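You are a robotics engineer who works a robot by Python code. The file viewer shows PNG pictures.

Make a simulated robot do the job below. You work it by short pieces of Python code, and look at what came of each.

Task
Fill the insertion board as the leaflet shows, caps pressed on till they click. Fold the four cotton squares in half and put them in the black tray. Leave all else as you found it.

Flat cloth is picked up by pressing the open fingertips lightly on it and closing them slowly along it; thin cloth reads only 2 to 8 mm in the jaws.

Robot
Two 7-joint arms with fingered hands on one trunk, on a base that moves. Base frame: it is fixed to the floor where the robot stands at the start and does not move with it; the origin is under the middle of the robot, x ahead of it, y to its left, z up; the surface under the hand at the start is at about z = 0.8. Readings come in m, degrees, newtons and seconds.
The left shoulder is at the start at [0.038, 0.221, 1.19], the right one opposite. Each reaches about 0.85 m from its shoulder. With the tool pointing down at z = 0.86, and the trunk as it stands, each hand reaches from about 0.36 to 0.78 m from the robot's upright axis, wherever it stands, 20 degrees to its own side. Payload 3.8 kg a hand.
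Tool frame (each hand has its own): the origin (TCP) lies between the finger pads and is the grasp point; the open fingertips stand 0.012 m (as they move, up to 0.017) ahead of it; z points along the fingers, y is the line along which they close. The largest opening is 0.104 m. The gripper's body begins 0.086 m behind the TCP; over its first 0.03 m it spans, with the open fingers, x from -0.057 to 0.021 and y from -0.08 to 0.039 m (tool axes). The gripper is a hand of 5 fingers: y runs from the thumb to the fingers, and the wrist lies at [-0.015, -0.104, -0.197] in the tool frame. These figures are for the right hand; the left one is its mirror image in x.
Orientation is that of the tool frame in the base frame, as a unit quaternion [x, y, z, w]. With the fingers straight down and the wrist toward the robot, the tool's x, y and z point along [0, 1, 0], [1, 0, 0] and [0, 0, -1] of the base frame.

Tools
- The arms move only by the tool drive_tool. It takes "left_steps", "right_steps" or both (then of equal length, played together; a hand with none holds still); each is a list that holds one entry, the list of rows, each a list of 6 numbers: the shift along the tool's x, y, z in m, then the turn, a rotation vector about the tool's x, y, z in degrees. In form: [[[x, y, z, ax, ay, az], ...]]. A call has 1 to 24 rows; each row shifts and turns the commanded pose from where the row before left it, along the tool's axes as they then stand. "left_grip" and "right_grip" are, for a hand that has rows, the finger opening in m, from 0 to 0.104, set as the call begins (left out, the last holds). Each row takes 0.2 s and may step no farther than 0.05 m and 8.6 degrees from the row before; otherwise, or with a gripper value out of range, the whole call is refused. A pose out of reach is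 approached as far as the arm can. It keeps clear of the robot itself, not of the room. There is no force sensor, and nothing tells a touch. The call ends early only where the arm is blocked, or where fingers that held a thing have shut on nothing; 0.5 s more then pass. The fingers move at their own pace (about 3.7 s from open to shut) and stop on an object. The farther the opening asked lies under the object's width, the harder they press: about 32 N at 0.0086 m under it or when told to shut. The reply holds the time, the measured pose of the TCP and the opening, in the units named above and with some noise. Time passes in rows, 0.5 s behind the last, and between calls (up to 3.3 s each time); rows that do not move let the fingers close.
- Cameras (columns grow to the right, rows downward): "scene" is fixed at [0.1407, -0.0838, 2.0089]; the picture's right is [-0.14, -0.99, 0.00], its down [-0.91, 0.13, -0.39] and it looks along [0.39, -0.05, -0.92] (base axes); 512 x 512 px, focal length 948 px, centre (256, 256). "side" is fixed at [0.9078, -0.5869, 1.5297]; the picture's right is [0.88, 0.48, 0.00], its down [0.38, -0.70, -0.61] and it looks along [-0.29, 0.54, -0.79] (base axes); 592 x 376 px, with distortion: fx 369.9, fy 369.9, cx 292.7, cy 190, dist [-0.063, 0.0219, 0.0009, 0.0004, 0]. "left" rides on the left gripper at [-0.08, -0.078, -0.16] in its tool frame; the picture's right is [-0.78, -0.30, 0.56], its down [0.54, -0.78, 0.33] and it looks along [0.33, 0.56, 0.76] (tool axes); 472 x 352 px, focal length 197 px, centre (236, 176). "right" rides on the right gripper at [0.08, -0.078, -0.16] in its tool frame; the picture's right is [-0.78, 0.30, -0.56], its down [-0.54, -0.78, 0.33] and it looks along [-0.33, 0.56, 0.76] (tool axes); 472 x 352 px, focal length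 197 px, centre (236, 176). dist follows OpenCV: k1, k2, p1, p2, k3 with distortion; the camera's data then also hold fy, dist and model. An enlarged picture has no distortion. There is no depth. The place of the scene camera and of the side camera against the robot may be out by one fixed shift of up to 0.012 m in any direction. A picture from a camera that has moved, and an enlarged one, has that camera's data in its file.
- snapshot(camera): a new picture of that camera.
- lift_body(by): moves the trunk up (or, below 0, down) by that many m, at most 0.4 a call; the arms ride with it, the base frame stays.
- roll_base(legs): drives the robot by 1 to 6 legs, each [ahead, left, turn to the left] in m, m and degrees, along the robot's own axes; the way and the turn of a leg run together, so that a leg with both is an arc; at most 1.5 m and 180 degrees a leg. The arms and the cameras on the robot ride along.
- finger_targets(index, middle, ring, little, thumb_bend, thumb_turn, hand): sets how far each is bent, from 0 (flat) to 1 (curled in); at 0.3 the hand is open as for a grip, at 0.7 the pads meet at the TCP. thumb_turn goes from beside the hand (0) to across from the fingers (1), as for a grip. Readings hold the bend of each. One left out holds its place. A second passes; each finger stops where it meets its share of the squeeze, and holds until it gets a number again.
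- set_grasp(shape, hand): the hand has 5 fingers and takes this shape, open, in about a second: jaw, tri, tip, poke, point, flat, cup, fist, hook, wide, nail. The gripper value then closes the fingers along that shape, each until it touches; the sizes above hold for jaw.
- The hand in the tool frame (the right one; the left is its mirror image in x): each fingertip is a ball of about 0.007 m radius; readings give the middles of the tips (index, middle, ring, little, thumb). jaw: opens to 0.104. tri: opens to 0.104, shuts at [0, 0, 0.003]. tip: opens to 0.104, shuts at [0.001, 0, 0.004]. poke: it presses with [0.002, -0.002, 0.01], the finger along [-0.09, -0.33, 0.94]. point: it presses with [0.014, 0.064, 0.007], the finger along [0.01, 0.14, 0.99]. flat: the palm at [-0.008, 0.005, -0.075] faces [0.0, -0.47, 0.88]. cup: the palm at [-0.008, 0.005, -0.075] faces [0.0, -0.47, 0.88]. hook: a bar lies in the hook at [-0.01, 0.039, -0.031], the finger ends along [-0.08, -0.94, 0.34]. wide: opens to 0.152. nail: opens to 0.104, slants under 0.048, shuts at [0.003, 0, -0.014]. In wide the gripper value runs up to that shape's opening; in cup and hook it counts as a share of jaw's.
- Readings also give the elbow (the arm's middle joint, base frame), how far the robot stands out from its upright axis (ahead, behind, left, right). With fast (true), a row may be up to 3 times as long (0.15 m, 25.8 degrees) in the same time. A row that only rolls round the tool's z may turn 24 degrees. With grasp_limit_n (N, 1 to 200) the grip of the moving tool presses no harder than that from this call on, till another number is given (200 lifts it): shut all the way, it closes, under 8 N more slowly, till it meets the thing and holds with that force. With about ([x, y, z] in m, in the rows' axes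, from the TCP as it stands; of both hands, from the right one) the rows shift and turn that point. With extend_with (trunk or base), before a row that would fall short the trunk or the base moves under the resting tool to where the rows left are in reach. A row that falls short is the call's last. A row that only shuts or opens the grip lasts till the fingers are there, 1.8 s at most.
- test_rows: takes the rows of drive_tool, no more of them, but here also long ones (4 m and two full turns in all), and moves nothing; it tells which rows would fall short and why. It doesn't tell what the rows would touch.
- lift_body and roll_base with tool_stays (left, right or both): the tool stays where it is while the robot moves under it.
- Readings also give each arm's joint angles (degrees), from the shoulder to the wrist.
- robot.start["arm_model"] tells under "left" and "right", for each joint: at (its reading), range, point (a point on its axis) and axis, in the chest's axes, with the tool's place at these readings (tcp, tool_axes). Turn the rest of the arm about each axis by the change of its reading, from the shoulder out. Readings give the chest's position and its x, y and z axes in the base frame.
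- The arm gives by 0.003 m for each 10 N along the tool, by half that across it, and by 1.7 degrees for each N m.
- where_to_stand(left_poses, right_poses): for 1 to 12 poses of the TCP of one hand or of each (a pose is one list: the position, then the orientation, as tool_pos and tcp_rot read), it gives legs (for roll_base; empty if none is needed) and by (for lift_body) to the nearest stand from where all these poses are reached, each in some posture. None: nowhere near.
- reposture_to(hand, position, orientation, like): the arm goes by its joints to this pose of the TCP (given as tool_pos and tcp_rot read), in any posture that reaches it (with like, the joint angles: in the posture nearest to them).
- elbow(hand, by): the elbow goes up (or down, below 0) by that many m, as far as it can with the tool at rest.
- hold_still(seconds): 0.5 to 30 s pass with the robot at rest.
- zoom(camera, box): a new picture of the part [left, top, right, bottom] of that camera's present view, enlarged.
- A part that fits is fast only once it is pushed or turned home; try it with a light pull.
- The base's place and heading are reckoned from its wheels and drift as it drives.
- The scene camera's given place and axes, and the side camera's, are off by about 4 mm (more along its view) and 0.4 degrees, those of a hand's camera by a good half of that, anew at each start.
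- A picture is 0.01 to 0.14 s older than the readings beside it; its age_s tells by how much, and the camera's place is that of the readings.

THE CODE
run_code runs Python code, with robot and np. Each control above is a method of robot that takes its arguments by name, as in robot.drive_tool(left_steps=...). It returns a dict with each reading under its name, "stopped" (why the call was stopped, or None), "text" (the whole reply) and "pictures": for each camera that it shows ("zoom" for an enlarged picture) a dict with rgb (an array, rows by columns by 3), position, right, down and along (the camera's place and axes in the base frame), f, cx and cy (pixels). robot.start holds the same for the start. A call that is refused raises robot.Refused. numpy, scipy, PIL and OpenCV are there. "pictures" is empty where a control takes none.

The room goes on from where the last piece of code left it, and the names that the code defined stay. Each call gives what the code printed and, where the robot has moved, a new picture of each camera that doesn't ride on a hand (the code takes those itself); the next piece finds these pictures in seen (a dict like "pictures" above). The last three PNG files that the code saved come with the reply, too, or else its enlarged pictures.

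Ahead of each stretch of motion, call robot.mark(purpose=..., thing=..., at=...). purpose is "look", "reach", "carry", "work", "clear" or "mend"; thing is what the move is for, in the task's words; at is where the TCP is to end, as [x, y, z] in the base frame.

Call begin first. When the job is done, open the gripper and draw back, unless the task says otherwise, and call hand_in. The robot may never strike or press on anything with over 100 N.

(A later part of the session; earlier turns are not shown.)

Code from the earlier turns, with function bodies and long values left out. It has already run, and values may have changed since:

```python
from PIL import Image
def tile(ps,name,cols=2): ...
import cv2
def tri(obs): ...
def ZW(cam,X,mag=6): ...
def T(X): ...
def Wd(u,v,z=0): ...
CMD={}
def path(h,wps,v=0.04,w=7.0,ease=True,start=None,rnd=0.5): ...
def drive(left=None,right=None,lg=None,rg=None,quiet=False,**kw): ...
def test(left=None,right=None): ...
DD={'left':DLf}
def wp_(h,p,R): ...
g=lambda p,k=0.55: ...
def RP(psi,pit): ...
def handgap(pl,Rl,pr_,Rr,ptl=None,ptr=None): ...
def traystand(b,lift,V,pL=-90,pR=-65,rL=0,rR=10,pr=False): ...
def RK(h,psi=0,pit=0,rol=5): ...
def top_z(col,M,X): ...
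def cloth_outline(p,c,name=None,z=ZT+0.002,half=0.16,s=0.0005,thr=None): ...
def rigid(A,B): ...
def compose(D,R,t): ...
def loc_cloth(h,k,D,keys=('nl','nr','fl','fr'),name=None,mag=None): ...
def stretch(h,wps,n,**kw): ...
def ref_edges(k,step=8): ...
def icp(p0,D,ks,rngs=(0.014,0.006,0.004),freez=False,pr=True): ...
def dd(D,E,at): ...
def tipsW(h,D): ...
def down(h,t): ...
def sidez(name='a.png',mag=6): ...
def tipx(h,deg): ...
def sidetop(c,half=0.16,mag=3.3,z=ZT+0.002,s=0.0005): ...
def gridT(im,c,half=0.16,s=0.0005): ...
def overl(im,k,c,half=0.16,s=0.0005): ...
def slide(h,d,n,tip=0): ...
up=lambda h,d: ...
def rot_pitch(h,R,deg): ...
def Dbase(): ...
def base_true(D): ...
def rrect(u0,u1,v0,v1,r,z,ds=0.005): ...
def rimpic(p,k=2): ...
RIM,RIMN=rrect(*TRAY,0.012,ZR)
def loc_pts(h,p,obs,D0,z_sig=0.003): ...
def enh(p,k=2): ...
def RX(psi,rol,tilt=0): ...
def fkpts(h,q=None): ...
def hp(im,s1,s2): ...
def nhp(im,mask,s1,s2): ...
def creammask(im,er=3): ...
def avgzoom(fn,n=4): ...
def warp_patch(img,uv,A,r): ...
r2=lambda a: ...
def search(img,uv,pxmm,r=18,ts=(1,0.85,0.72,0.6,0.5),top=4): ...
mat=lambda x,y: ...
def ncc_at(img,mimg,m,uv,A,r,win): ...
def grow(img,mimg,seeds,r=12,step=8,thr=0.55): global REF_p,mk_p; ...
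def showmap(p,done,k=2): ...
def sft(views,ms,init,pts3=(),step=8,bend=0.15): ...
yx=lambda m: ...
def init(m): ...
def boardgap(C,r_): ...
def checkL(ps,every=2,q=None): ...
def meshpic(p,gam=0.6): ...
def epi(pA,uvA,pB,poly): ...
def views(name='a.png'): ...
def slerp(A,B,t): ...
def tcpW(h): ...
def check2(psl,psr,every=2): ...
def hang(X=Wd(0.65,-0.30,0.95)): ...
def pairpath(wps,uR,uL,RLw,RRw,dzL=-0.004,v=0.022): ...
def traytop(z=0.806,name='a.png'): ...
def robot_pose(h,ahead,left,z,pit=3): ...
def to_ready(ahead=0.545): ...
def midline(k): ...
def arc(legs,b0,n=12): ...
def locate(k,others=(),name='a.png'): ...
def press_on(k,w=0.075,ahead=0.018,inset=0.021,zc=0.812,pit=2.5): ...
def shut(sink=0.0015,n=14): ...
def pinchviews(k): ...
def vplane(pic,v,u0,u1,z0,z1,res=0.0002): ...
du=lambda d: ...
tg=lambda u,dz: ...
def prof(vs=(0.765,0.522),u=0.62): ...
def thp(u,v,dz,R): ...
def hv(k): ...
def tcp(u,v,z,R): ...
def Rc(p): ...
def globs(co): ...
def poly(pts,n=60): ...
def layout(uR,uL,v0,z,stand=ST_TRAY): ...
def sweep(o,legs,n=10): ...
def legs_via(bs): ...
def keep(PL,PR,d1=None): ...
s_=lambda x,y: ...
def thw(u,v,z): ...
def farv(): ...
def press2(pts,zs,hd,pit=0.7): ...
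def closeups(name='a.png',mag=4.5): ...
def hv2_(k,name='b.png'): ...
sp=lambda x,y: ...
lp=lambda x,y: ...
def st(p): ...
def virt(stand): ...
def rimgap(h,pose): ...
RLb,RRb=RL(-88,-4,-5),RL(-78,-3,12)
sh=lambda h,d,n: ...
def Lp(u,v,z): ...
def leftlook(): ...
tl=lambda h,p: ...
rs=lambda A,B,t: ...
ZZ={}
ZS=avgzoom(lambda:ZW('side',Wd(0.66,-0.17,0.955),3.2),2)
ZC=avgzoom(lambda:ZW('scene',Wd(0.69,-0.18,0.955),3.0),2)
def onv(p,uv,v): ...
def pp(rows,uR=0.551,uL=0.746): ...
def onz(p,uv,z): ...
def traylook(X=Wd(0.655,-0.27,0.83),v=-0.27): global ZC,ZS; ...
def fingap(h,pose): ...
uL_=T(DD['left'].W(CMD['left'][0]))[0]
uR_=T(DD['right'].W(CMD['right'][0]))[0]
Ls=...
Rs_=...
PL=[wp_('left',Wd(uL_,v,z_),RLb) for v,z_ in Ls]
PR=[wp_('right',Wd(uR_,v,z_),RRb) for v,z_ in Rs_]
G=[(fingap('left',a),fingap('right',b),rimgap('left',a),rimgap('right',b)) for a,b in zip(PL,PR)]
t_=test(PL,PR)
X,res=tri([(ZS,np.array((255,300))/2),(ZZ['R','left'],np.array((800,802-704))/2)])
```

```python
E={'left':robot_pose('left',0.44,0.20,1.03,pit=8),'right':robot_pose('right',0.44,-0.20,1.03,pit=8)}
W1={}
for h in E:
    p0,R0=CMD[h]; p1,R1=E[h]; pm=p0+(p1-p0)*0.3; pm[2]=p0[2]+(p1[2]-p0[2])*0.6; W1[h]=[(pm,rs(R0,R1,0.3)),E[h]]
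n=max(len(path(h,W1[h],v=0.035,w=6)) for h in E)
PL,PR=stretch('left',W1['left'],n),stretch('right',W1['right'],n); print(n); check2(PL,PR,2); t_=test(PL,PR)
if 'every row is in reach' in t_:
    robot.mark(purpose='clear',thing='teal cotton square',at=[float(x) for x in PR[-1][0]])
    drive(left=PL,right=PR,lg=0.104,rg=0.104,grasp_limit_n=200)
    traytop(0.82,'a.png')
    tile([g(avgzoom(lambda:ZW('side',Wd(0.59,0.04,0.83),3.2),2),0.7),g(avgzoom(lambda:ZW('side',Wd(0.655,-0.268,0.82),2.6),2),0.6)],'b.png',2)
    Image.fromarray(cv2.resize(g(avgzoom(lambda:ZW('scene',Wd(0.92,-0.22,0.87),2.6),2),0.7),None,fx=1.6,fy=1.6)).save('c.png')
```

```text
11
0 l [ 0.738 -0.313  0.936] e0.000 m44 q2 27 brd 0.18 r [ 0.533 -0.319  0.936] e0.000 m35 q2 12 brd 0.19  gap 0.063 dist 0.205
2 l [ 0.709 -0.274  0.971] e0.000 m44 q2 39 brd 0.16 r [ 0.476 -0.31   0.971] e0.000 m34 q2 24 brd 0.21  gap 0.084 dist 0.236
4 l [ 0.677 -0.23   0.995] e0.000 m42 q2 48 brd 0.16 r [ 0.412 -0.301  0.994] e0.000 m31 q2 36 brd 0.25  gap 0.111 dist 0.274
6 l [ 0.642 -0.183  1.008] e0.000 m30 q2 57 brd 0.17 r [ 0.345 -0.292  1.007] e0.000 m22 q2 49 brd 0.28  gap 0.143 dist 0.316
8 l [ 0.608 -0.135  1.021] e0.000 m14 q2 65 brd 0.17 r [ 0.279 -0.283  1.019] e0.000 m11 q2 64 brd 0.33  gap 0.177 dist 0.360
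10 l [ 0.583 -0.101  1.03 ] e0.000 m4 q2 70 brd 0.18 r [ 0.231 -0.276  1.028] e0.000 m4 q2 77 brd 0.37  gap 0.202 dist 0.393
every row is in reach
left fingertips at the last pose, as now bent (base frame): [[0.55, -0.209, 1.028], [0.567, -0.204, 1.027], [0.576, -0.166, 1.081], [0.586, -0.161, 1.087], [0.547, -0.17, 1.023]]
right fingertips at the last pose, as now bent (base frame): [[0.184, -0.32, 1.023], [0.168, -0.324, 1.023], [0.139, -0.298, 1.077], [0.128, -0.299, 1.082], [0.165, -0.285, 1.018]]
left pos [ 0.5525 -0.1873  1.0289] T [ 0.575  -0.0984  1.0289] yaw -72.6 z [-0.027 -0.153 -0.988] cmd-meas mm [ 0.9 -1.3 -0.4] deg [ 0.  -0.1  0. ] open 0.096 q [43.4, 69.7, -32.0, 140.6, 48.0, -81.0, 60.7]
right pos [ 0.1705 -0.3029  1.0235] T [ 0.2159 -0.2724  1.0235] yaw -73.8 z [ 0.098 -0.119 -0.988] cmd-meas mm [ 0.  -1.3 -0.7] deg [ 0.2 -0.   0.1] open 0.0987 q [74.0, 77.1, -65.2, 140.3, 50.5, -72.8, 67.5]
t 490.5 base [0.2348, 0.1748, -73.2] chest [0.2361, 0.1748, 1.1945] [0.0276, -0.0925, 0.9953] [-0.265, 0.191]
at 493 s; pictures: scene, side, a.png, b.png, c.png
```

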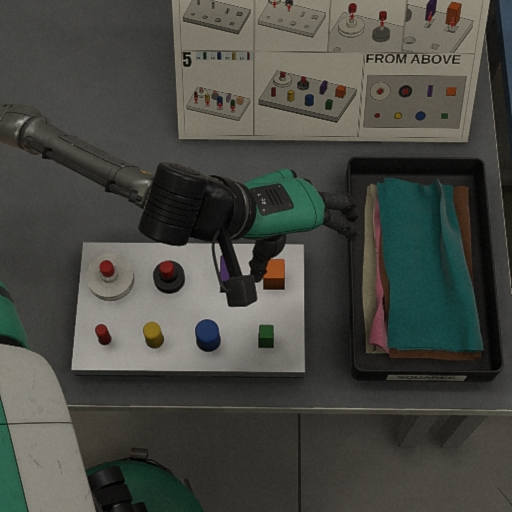

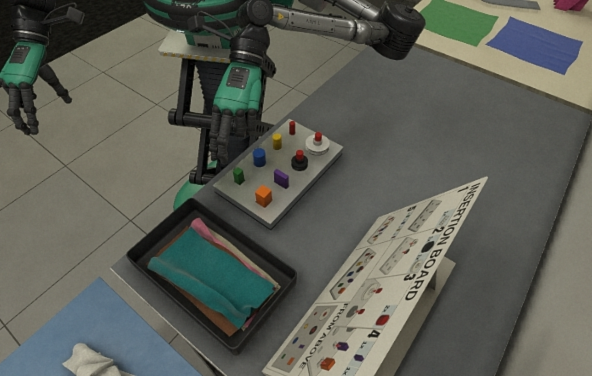

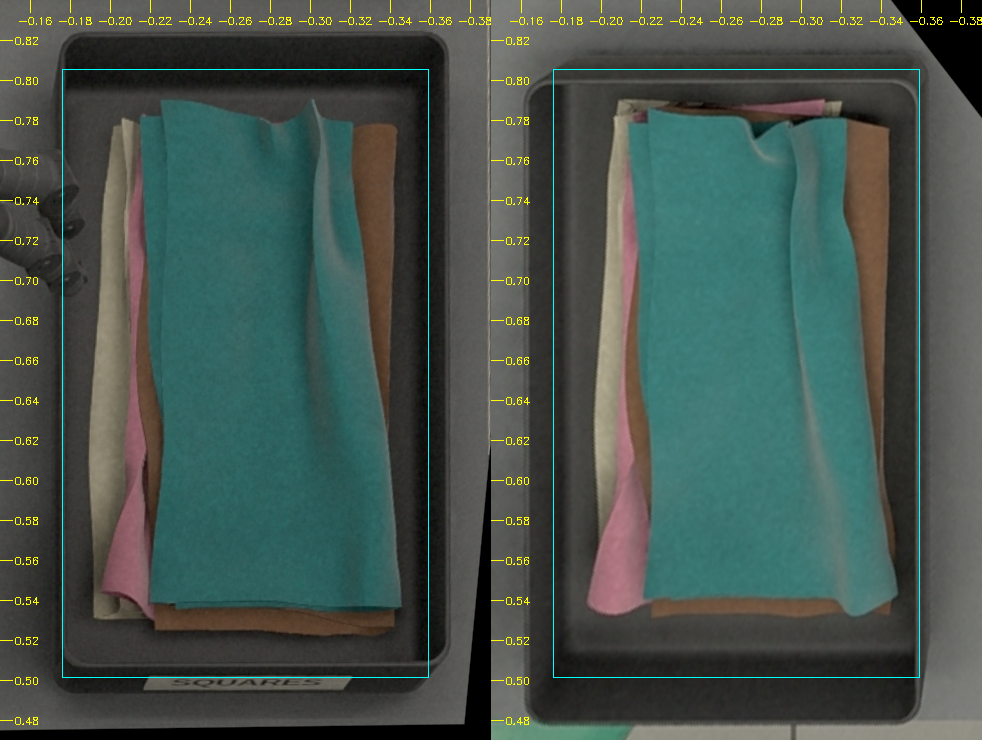

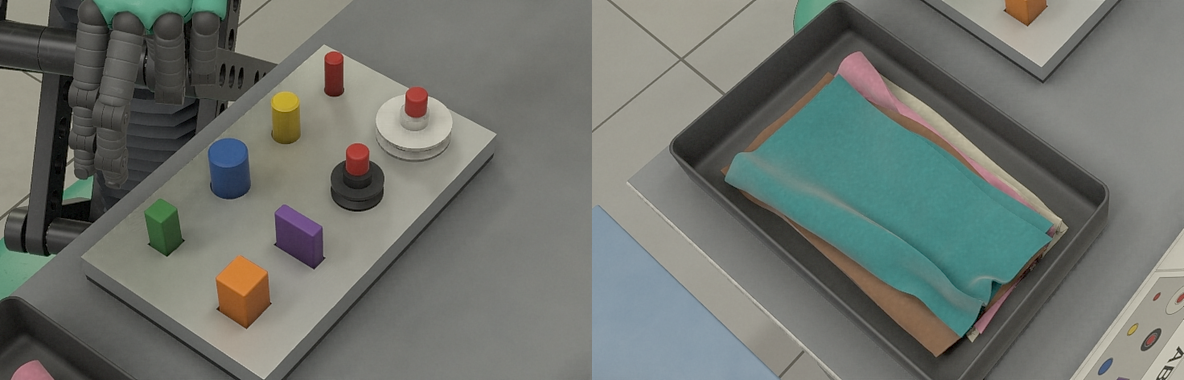

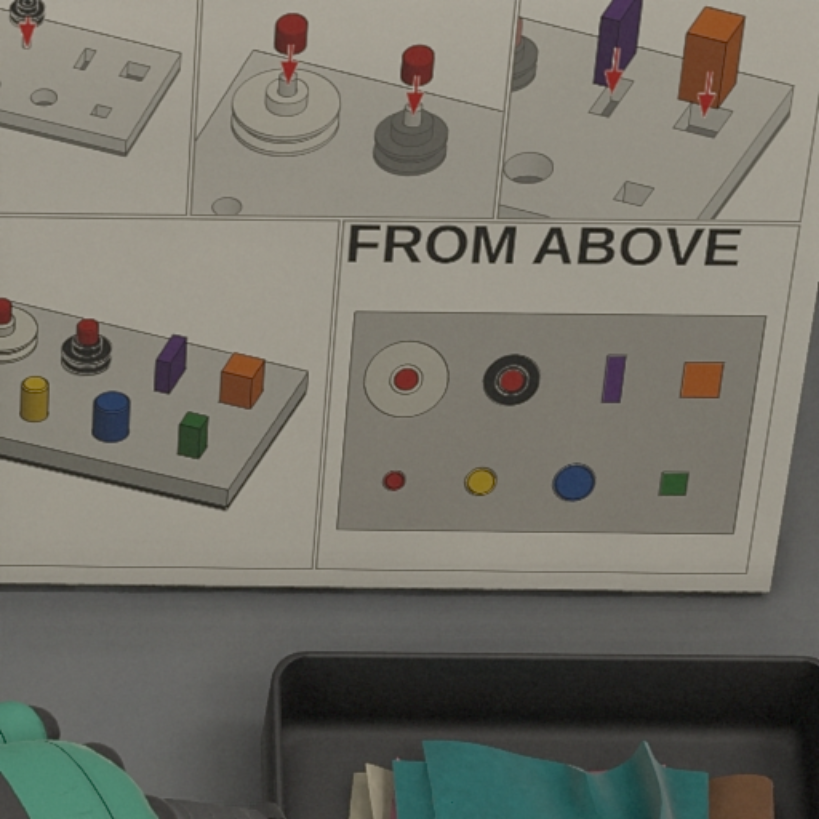

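Request:
hand_in()

```text
Handed in.
```

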